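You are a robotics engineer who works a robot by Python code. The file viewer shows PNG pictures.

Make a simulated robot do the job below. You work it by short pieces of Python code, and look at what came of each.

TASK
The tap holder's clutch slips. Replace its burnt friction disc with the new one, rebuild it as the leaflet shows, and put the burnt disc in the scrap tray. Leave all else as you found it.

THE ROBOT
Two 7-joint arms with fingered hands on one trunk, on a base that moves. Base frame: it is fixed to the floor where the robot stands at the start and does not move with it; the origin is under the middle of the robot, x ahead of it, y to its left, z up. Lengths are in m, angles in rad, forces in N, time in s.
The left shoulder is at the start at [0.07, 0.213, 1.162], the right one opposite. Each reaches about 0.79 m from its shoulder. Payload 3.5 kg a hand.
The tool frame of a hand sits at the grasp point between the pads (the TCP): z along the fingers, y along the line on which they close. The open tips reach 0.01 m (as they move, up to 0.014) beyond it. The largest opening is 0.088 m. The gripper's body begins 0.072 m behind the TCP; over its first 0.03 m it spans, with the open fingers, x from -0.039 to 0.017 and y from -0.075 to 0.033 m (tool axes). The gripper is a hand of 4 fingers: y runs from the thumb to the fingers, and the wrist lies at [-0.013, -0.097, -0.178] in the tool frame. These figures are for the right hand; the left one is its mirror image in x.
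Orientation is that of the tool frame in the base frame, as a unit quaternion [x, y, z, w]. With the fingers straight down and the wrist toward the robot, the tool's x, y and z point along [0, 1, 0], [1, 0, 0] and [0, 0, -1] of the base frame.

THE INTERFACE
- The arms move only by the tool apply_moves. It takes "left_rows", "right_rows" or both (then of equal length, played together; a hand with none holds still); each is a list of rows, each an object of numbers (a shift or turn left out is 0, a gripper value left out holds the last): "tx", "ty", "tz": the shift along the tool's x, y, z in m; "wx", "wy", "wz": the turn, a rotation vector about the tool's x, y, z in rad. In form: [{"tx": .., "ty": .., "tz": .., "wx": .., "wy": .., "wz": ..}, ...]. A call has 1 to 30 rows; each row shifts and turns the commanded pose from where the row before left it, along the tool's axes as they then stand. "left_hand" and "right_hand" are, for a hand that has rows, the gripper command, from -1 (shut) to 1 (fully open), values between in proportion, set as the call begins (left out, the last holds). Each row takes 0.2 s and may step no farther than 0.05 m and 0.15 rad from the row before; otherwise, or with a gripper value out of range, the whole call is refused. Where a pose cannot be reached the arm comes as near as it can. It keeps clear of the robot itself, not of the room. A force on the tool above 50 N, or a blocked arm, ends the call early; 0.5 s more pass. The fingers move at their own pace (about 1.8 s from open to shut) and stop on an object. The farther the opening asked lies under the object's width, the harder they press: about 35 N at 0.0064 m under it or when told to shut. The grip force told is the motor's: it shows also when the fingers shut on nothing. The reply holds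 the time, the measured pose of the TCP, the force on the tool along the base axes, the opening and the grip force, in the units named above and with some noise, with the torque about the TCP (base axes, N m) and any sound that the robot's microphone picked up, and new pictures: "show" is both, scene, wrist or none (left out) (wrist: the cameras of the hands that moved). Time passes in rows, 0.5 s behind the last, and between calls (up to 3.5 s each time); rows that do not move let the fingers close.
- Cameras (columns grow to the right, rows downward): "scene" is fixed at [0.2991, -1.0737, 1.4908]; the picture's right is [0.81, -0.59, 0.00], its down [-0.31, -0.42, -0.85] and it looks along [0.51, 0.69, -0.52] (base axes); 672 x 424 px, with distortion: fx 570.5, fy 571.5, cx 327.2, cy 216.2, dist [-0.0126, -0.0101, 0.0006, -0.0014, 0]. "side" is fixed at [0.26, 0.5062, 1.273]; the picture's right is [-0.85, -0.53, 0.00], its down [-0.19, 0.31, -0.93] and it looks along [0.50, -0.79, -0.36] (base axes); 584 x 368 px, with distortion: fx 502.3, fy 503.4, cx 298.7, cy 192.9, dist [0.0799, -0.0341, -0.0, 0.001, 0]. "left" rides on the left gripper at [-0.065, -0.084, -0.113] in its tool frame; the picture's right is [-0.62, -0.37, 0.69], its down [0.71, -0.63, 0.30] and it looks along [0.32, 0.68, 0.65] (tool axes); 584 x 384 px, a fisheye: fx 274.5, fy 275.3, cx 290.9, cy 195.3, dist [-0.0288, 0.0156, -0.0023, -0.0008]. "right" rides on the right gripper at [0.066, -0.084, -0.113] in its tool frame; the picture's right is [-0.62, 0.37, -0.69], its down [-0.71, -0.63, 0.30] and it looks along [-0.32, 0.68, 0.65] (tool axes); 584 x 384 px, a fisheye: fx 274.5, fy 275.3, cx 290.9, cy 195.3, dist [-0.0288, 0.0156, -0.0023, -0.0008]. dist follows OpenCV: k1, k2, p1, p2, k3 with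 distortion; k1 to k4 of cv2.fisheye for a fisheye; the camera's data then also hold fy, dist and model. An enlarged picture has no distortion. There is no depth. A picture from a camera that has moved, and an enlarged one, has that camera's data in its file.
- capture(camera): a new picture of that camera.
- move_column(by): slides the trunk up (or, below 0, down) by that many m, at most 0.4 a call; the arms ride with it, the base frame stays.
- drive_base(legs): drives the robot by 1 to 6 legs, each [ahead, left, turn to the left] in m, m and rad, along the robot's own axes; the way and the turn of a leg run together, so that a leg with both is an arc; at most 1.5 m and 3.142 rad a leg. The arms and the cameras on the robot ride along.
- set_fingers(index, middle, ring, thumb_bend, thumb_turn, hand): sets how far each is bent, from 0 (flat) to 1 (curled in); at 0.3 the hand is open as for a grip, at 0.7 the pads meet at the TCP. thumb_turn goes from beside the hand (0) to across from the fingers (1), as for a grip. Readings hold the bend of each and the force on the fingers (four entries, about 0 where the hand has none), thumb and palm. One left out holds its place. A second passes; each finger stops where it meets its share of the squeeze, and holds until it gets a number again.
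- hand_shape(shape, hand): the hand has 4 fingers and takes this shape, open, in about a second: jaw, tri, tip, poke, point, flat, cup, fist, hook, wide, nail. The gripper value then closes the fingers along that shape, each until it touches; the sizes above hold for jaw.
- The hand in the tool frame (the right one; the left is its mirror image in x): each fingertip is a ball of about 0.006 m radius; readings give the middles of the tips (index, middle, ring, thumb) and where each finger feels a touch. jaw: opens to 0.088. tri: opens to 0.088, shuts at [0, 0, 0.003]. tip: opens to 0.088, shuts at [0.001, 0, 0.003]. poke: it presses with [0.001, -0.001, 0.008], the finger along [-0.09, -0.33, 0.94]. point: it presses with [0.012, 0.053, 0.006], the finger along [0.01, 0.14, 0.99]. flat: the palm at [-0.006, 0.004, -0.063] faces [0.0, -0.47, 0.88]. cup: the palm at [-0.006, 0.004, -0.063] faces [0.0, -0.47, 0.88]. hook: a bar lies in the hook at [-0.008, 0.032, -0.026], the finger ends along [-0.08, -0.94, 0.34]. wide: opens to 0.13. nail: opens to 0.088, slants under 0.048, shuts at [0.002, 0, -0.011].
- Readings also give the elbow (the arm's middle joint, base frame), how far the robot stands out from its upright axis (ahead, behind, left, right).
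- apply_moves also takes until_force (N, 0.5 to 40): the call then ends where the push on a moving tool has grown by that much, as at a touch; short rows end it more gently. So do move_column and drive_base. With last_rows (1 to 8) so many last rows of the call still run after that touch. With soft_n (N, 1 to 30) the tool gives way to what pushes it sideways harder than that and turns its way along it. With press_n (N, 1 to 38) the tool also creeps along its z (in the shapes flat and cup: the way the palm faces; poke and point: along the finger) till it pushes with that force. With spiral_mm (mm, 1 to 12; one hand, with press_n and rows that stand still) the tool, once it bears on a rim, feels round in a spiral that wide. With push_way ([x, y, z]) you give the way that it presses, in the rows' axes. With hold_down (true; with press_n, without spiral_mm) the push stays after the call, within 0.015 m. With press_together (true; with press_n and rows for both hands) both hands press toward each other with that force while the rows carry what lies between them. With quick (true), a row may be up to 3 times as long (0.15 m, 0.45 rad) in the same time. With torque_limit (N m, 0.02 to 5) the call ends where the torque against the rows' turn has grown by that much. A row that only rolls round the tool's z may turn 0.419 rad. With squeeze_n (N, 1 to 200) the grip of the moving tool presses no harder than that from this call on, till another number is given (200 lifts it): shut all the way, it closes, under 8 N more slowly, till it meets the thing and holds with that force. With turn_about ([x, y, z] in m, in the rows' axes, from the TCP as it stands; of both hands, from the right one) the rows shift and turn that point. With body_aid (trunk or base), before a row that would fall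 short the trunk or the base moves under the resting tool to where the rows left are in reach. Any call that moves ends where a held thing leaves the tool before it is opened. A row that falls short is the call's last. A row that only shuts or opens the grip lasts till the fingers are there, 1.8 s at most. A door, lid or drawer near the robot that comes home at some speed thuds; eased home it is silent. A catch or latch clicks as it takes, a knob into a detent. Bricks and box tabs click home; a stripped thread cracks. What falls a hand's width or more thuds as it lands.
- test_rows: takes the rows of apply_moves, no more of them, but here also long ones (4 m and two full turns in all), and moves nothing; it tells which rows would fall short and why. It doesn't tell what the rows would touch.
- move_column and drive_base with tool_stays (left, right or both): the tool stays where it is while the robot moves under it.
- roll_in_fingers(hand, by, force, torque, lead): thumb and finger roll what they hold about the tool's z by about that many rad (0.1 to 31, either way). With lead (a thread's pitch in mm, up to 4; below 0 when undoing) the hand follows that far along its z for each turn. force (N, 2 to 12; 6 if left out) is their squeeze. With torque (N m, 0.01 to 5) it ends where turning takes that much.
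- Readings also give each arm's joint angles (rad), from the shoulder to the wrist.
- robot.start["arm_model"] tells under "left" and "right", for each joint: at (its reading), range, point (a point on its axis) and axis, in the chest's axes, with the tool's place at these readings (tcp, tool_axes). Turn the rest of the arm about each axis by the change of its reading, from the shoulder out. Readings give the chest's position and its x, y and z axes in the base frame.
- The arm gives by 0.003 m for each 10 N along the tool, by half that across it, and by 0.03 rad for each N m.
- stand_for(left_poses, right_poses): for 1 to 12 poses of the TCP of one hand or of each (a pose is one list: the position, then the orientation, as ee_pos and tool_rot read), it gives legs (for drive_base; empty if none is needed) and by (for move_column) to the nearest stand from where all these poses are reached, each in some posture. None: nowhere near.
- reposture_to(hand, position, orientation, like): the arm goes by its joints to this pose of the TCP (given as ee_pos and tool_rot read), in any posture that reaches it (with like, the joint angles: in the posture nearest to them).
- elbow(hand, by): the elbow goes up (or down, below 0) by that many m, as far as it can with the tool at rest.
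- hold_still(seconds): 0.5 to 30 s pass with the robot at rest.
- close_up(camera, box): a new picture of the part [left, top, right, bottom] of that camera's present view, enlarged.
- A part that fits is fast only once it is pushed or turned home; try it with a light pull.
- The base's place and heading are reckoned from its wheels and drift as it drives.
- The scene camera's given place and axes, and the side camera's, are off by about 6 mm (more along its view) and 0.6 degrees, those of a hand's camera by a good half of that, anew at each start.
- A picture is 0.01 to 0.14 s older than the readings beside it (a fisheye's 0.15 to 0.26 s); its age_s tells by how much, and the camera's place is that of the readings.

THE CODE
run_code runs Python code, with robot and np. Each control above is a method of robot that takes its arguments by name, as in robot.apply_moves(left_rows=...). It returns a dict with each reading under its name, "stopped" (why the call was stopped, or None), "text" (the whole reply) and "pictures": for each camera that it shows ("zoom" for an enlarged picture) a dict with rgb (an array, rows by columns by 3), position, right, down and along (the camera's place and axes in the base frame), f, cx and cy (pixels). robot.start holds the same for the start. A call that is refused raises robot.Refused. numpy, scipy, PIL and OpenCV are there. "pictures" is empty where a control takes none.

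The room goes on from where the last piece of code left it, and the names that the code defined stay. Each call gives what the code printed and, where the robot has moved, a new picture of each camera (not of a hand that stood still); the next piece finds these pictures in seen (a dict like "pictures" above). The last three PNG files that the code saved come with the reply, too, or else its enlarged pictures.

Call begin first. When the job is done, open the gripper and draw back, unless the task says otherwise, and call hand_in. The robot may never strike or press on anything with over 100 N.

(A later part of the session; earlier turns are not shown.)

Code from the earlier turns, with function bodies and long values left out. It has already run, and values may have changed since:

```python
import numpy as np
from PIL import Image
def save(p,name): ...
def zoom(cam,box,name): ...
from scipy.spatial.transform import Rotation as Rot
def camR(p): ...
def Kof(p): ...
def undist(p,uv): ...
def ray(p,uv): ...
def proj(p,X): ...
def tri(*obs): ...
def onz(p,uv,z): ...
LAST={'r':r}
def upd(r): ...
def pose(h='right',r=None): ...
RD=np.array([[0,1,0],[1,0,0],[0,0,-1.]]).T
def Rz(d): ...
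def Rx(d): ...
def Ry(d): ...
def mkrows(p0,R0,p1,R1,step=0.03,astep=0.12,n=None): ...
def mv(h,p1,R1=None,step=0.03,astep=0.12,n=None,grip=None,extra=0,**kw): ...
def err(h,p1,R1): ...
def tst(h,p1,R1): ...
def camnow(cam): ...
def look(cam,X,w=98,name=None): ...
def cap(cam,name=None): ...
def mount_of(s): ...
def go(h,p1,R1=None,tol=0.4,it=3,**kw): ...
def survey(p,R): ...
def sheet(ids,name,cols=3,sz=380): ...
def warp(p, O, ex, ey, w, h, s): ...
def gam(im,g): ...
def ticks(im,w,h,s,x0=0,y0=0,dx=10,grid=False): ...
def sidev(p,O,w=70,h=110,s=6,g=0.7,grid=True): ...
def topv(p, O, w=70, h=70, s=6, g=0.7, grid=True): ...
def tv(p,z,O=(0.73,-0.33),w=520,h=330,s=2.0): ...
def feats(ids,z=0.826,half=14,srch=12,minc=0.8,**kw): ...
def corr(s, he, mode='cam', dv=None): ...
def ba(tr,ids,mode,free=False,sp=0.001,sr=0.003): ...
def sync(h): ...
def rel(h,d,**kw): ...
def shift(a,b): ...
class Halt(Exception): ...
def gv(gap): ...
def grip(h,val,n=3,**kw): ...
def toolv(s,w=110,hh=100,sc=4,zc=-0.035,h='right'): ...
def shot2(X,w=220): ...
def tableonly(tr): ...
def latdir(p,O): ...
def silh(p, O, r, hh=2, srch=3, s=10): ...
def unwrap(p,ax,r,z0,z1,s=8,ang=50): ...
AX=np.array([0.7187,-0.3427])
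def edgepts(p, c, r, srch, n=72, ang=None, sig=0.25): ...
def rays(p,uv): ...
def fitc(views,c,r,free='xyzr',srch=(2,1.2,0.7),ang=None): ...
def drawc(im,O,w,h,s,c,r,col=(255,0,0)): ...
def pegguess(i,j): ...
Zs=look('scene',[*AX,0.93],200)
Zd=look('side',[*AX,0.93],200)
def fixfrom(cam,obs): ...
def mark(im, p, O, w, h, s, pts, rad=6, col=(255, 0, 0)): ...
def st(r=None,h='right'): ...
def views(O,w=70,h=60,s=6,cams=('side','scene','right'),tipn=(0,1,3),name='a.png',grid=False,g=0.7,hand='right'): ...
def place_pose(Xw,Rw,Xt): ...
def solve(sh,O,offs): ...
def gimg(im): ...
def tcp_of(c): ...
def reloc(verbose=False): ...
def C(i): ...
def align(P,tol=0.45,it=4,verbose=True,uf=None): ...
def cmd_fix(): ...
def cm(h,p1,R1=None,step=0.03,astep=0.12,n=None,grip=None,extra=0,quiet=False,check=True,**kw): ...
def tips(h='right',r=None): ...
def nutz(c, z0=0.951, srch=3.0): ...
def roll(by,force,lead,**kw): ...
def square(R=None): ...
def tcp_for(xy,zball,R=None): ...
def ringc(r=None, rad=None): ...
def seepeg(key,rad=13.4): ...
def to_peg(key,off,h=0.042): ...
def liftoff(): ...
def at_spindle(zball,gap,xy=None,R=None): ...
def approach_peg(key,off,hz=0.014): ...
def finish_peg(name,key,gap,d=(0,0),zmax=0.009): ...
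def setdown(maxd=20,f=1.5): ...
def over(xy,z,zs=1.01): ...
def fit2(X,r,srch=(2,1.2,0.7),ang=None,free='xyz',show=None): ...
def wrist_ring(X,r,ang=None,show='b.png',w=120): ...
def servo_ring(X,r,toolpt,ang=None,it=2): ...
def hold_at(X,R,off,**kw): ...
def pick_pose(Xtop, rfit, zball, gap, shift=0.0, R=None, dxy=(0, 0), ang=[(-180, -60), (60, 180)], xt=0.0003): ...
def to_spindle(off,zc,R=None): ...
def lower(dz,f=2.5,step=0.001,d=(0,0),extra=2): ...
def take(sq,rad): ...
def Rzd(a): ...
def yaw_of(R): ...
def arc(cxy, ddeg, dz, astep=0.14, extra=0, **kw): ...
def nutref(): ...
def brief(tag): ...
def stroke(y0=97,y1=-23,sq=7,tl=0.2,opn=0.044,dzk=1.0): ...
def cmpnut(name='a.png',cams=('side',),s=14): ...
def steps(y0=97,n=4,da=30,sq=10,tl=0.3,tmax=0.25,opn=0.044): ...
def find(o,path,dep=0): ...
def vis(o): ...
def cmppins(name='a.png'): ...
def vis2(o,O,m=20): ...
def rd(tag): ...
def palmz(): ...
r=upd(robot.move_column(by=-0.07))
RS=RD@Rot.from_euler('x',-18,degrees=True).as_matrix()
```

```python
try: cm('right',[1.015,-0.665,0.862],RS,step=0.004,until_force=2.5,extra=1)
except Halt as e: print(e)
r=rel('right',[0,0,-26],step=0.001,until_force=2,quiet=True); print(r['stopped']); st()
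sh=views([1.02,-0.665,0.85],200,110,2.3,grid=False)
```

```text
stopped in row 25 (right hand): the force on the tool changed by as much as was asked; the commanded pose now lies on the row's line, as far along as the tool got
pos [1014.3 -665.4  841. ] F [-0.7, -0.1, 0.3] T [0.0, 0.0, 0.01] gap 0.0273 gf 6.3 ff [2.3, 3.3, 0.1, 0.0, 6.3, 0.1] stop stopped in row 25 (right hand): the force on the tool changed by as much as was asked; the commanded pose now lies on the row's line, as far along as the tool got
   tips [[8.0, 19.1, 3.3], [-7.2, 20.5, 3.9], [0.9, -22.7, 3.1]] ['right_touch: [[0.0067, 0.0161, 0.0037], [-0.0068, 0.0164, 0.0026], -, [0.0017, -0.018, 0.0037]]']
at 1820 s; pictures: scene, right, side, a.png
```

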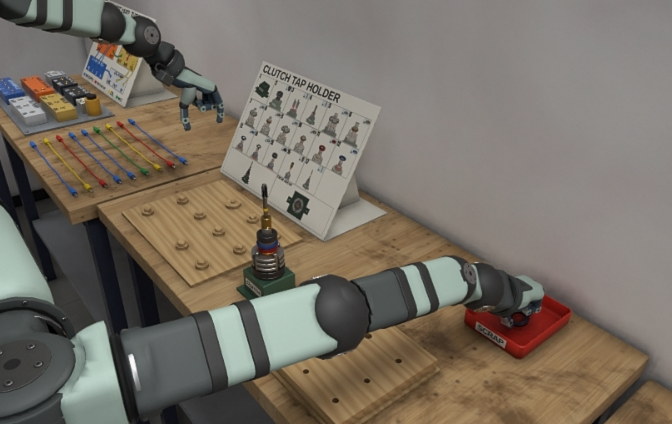

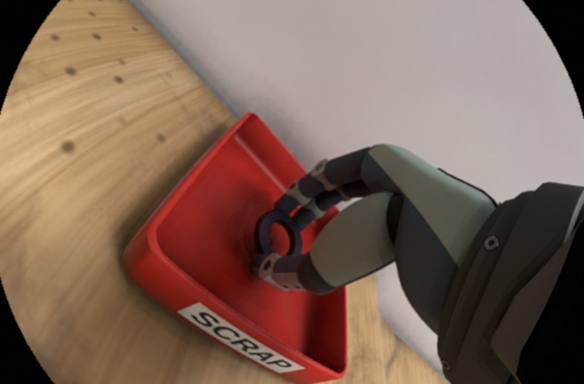

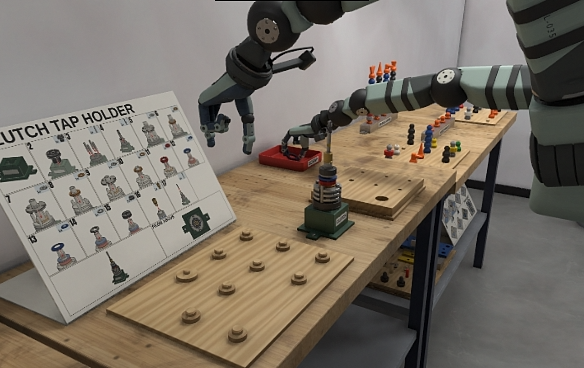

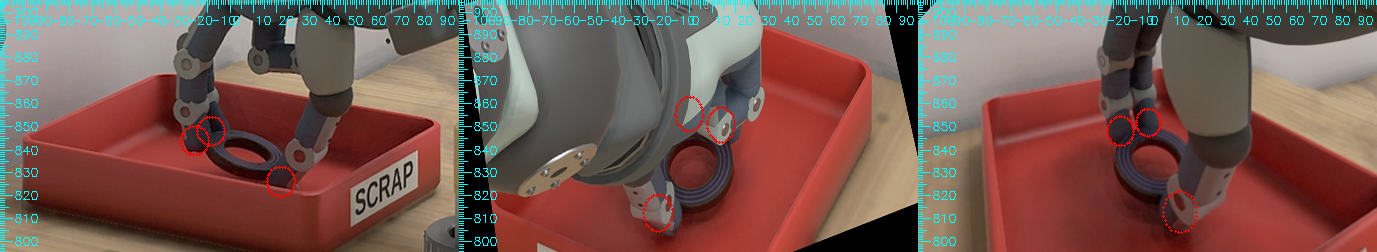

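```python
rel('right',[0,0,2.5],n=2)
r=grip('right',gv(0.043),n=5); st()
rel('right',[0,0,40],step=0.004,until_force=3)
cm('right',[0.88,-0.665,0.98],step=0.015,extra=3); st()
X=np.array([1.02,-0.665,0.83])
Image.fromarray(look('right',X,150)['rgb']).save('a.png'); Image.fromarray(look('scene',X,150)['rgb']).save('b.png')
```

```text
pos [1014.9 -664.9  845.4] F [-0.1, 0.5, -0.1] T [-0.02, 0.02, -0.01] gap 0.0434 gf 0.0 ff [0.1, 0.1, 0.0, 0.1, 0.0, 0.0] stop None
   tips [[8.0, 26.8, 3.4], [-6.8, 27.3, 4.1], [1.4, -28.9, 2.6]] ['left_mean force: [0.08, -0.04, -0.05]', 'right_mean force: [0.11, 0.04, -0.02]']
pos [ 879.  -664.5  980.6] F [-0.1, -0.2, -0.3] T [0.01, 0.0, 0.0] gap 0.0434 gf 0.0 ff [0.0, 0.1, 0.0, 0.1, 0.0, 0.1] stop None
   tips [[8.0, 26.8, 3.4], [-6.8, 27.3, 4.1], [1.4, -28.9, 2.6]] ['left_mean force: [0.19, 0.07, 0.13]', 'right_mean force: [0.0, -0.04, 0.04]']
at 1830 s; pictures: scene, right, side, a.png, b.png
```

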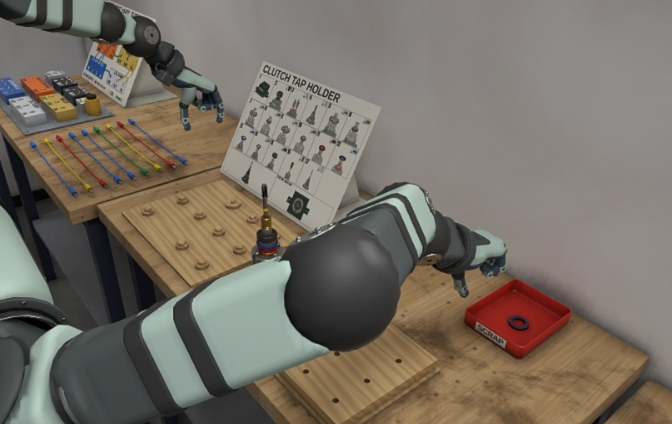

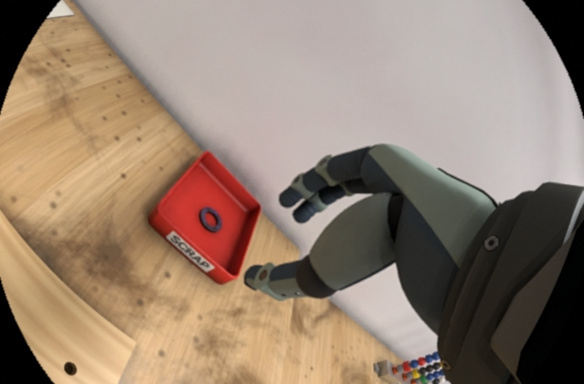

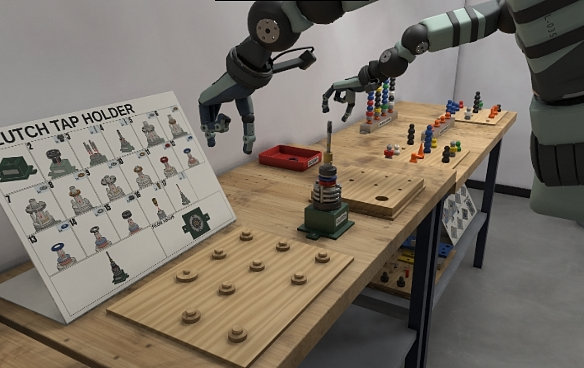

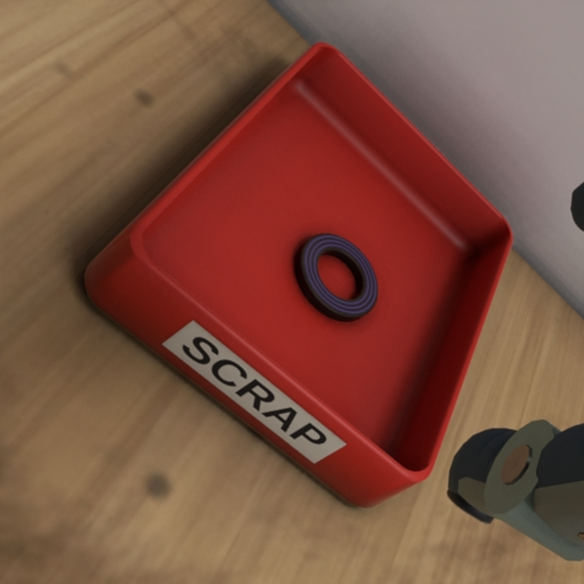

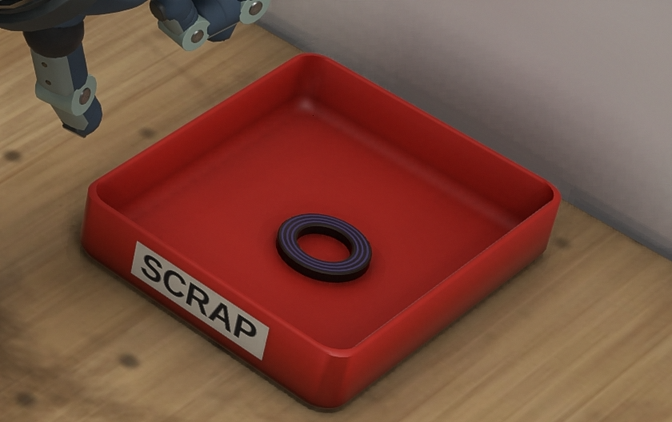

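```python
r=upd(robot.move_column(by=0.07)); sync('right'); sync('left')
cm('right',[0.70,-0.66,1.12],RD,step=0.02,astep=0.06)
upd(robot.apply_moves(right_rows=[{'tx':0.0}]*6,left_rows=[{'tx':0.0}]*6,right_hand=1.0,left_hand=1.0))
r=upd(robot.drive_base(legs=[[-0.2,0.0,0.0],[0.0,0.3,0.0]])); print(r['stopped']); sync('right'); sync('left'); st(); print(pose('left')[0], r['left_finger_gap'])
upd(robot.hold_still(seconds=2))
now={c:robot.capture(camera=c)['pictures'][c]['rgb'] for c in('scene','side')}
st0=robot.start['pictures']
W_=672
im=Image.new('RGB',(672*2,424+368))
im.paste(Image.fromarray(st0['scene']['rgb']),(0,0)); im.paste(Image.fromarray(now['scene']),(672,0))
im.paste(Image.fromarray(st0['side']['rgb']),(0,424)); im.paste(Image.fromarray(now['side']),(672,424)); im.save('a.png')
O3=np.array([*AX,0.935]); ims=[]
for cam,s0 in(('side',Zd),('scene',Zs)):
    ims.append(sidev(C(s0),O3,90,240,3.4,g=0.7,grid=False))
    ims.append(sidev(C(look(cam,O3,200 if cam=='side' else 230)),O3,90,240,3.4,g=0.7,grid=False))
sheet(ims,'b.png',sz=None,cols=4)
cmppins('c.png')
```

```text
None
pos [ 499.4 -362.  1121.6] F [0.5, 0.3, -0.8] T [-0.03, 0.0, 0.01] gap 0.0809 gf 0.0 ff [0.1, 0.1, 0.1, 0.0, 0.1, 0.0] stop None
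   tips [[7.4, 50.0, 1.6], [-6.8, 49.3, 3.5], [0.0, -50.2, 1.5]] []
[0.5427 0.2303 1.1306] 0.0762
at 1849 s; pictures: scene, right, left, side, a.png, b.png, c.png
```

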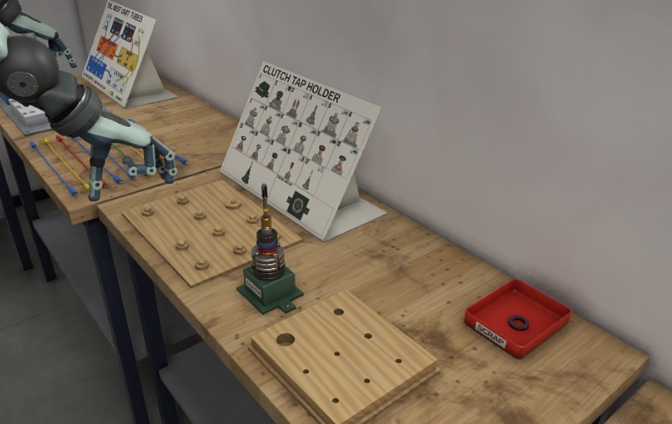

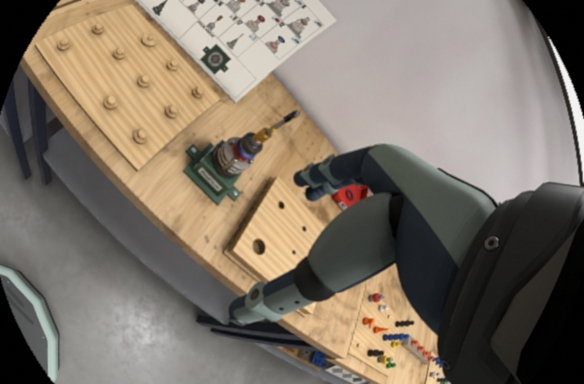

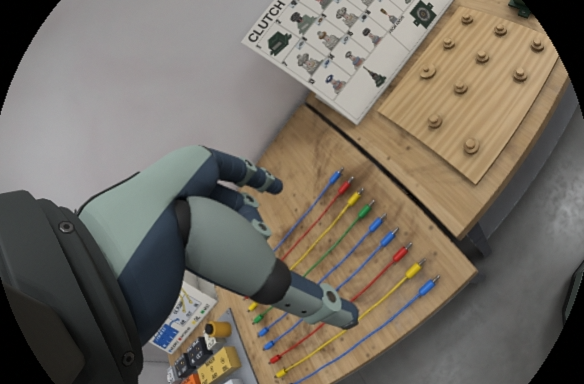

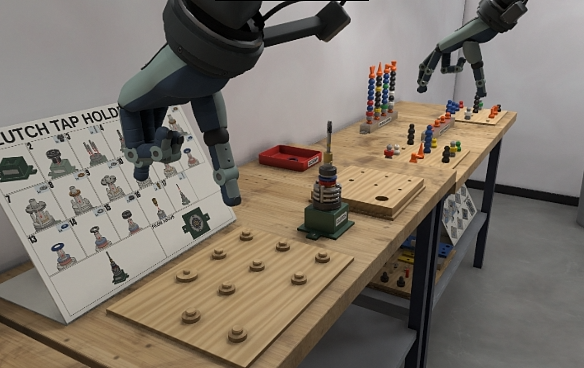

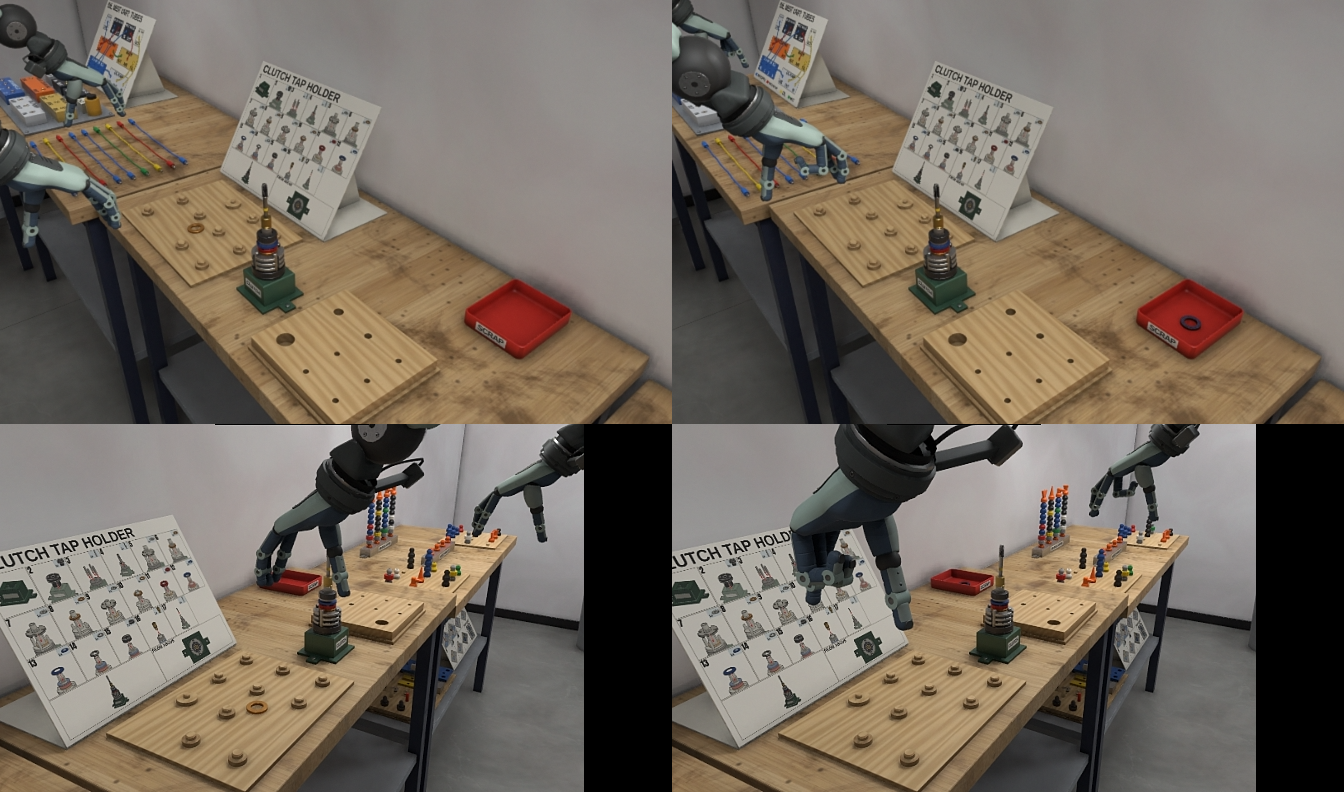

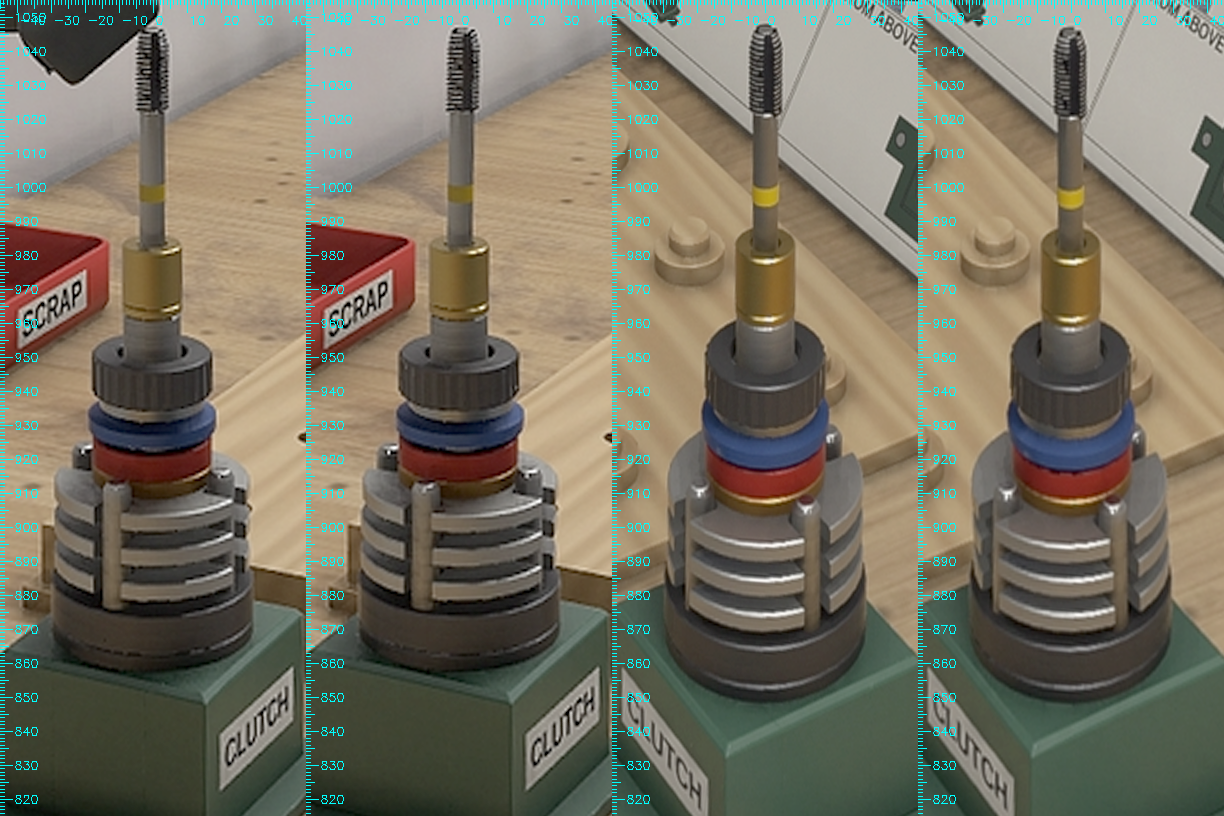

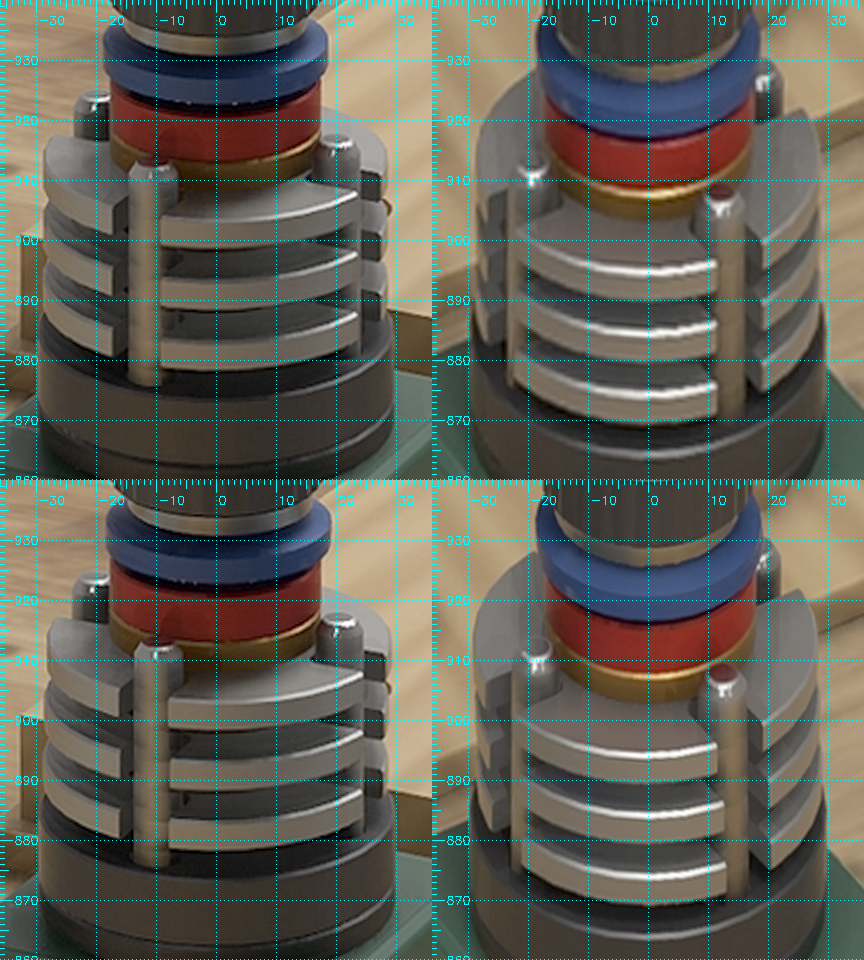

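Request:
hand_in()

```text
Handed in.
```

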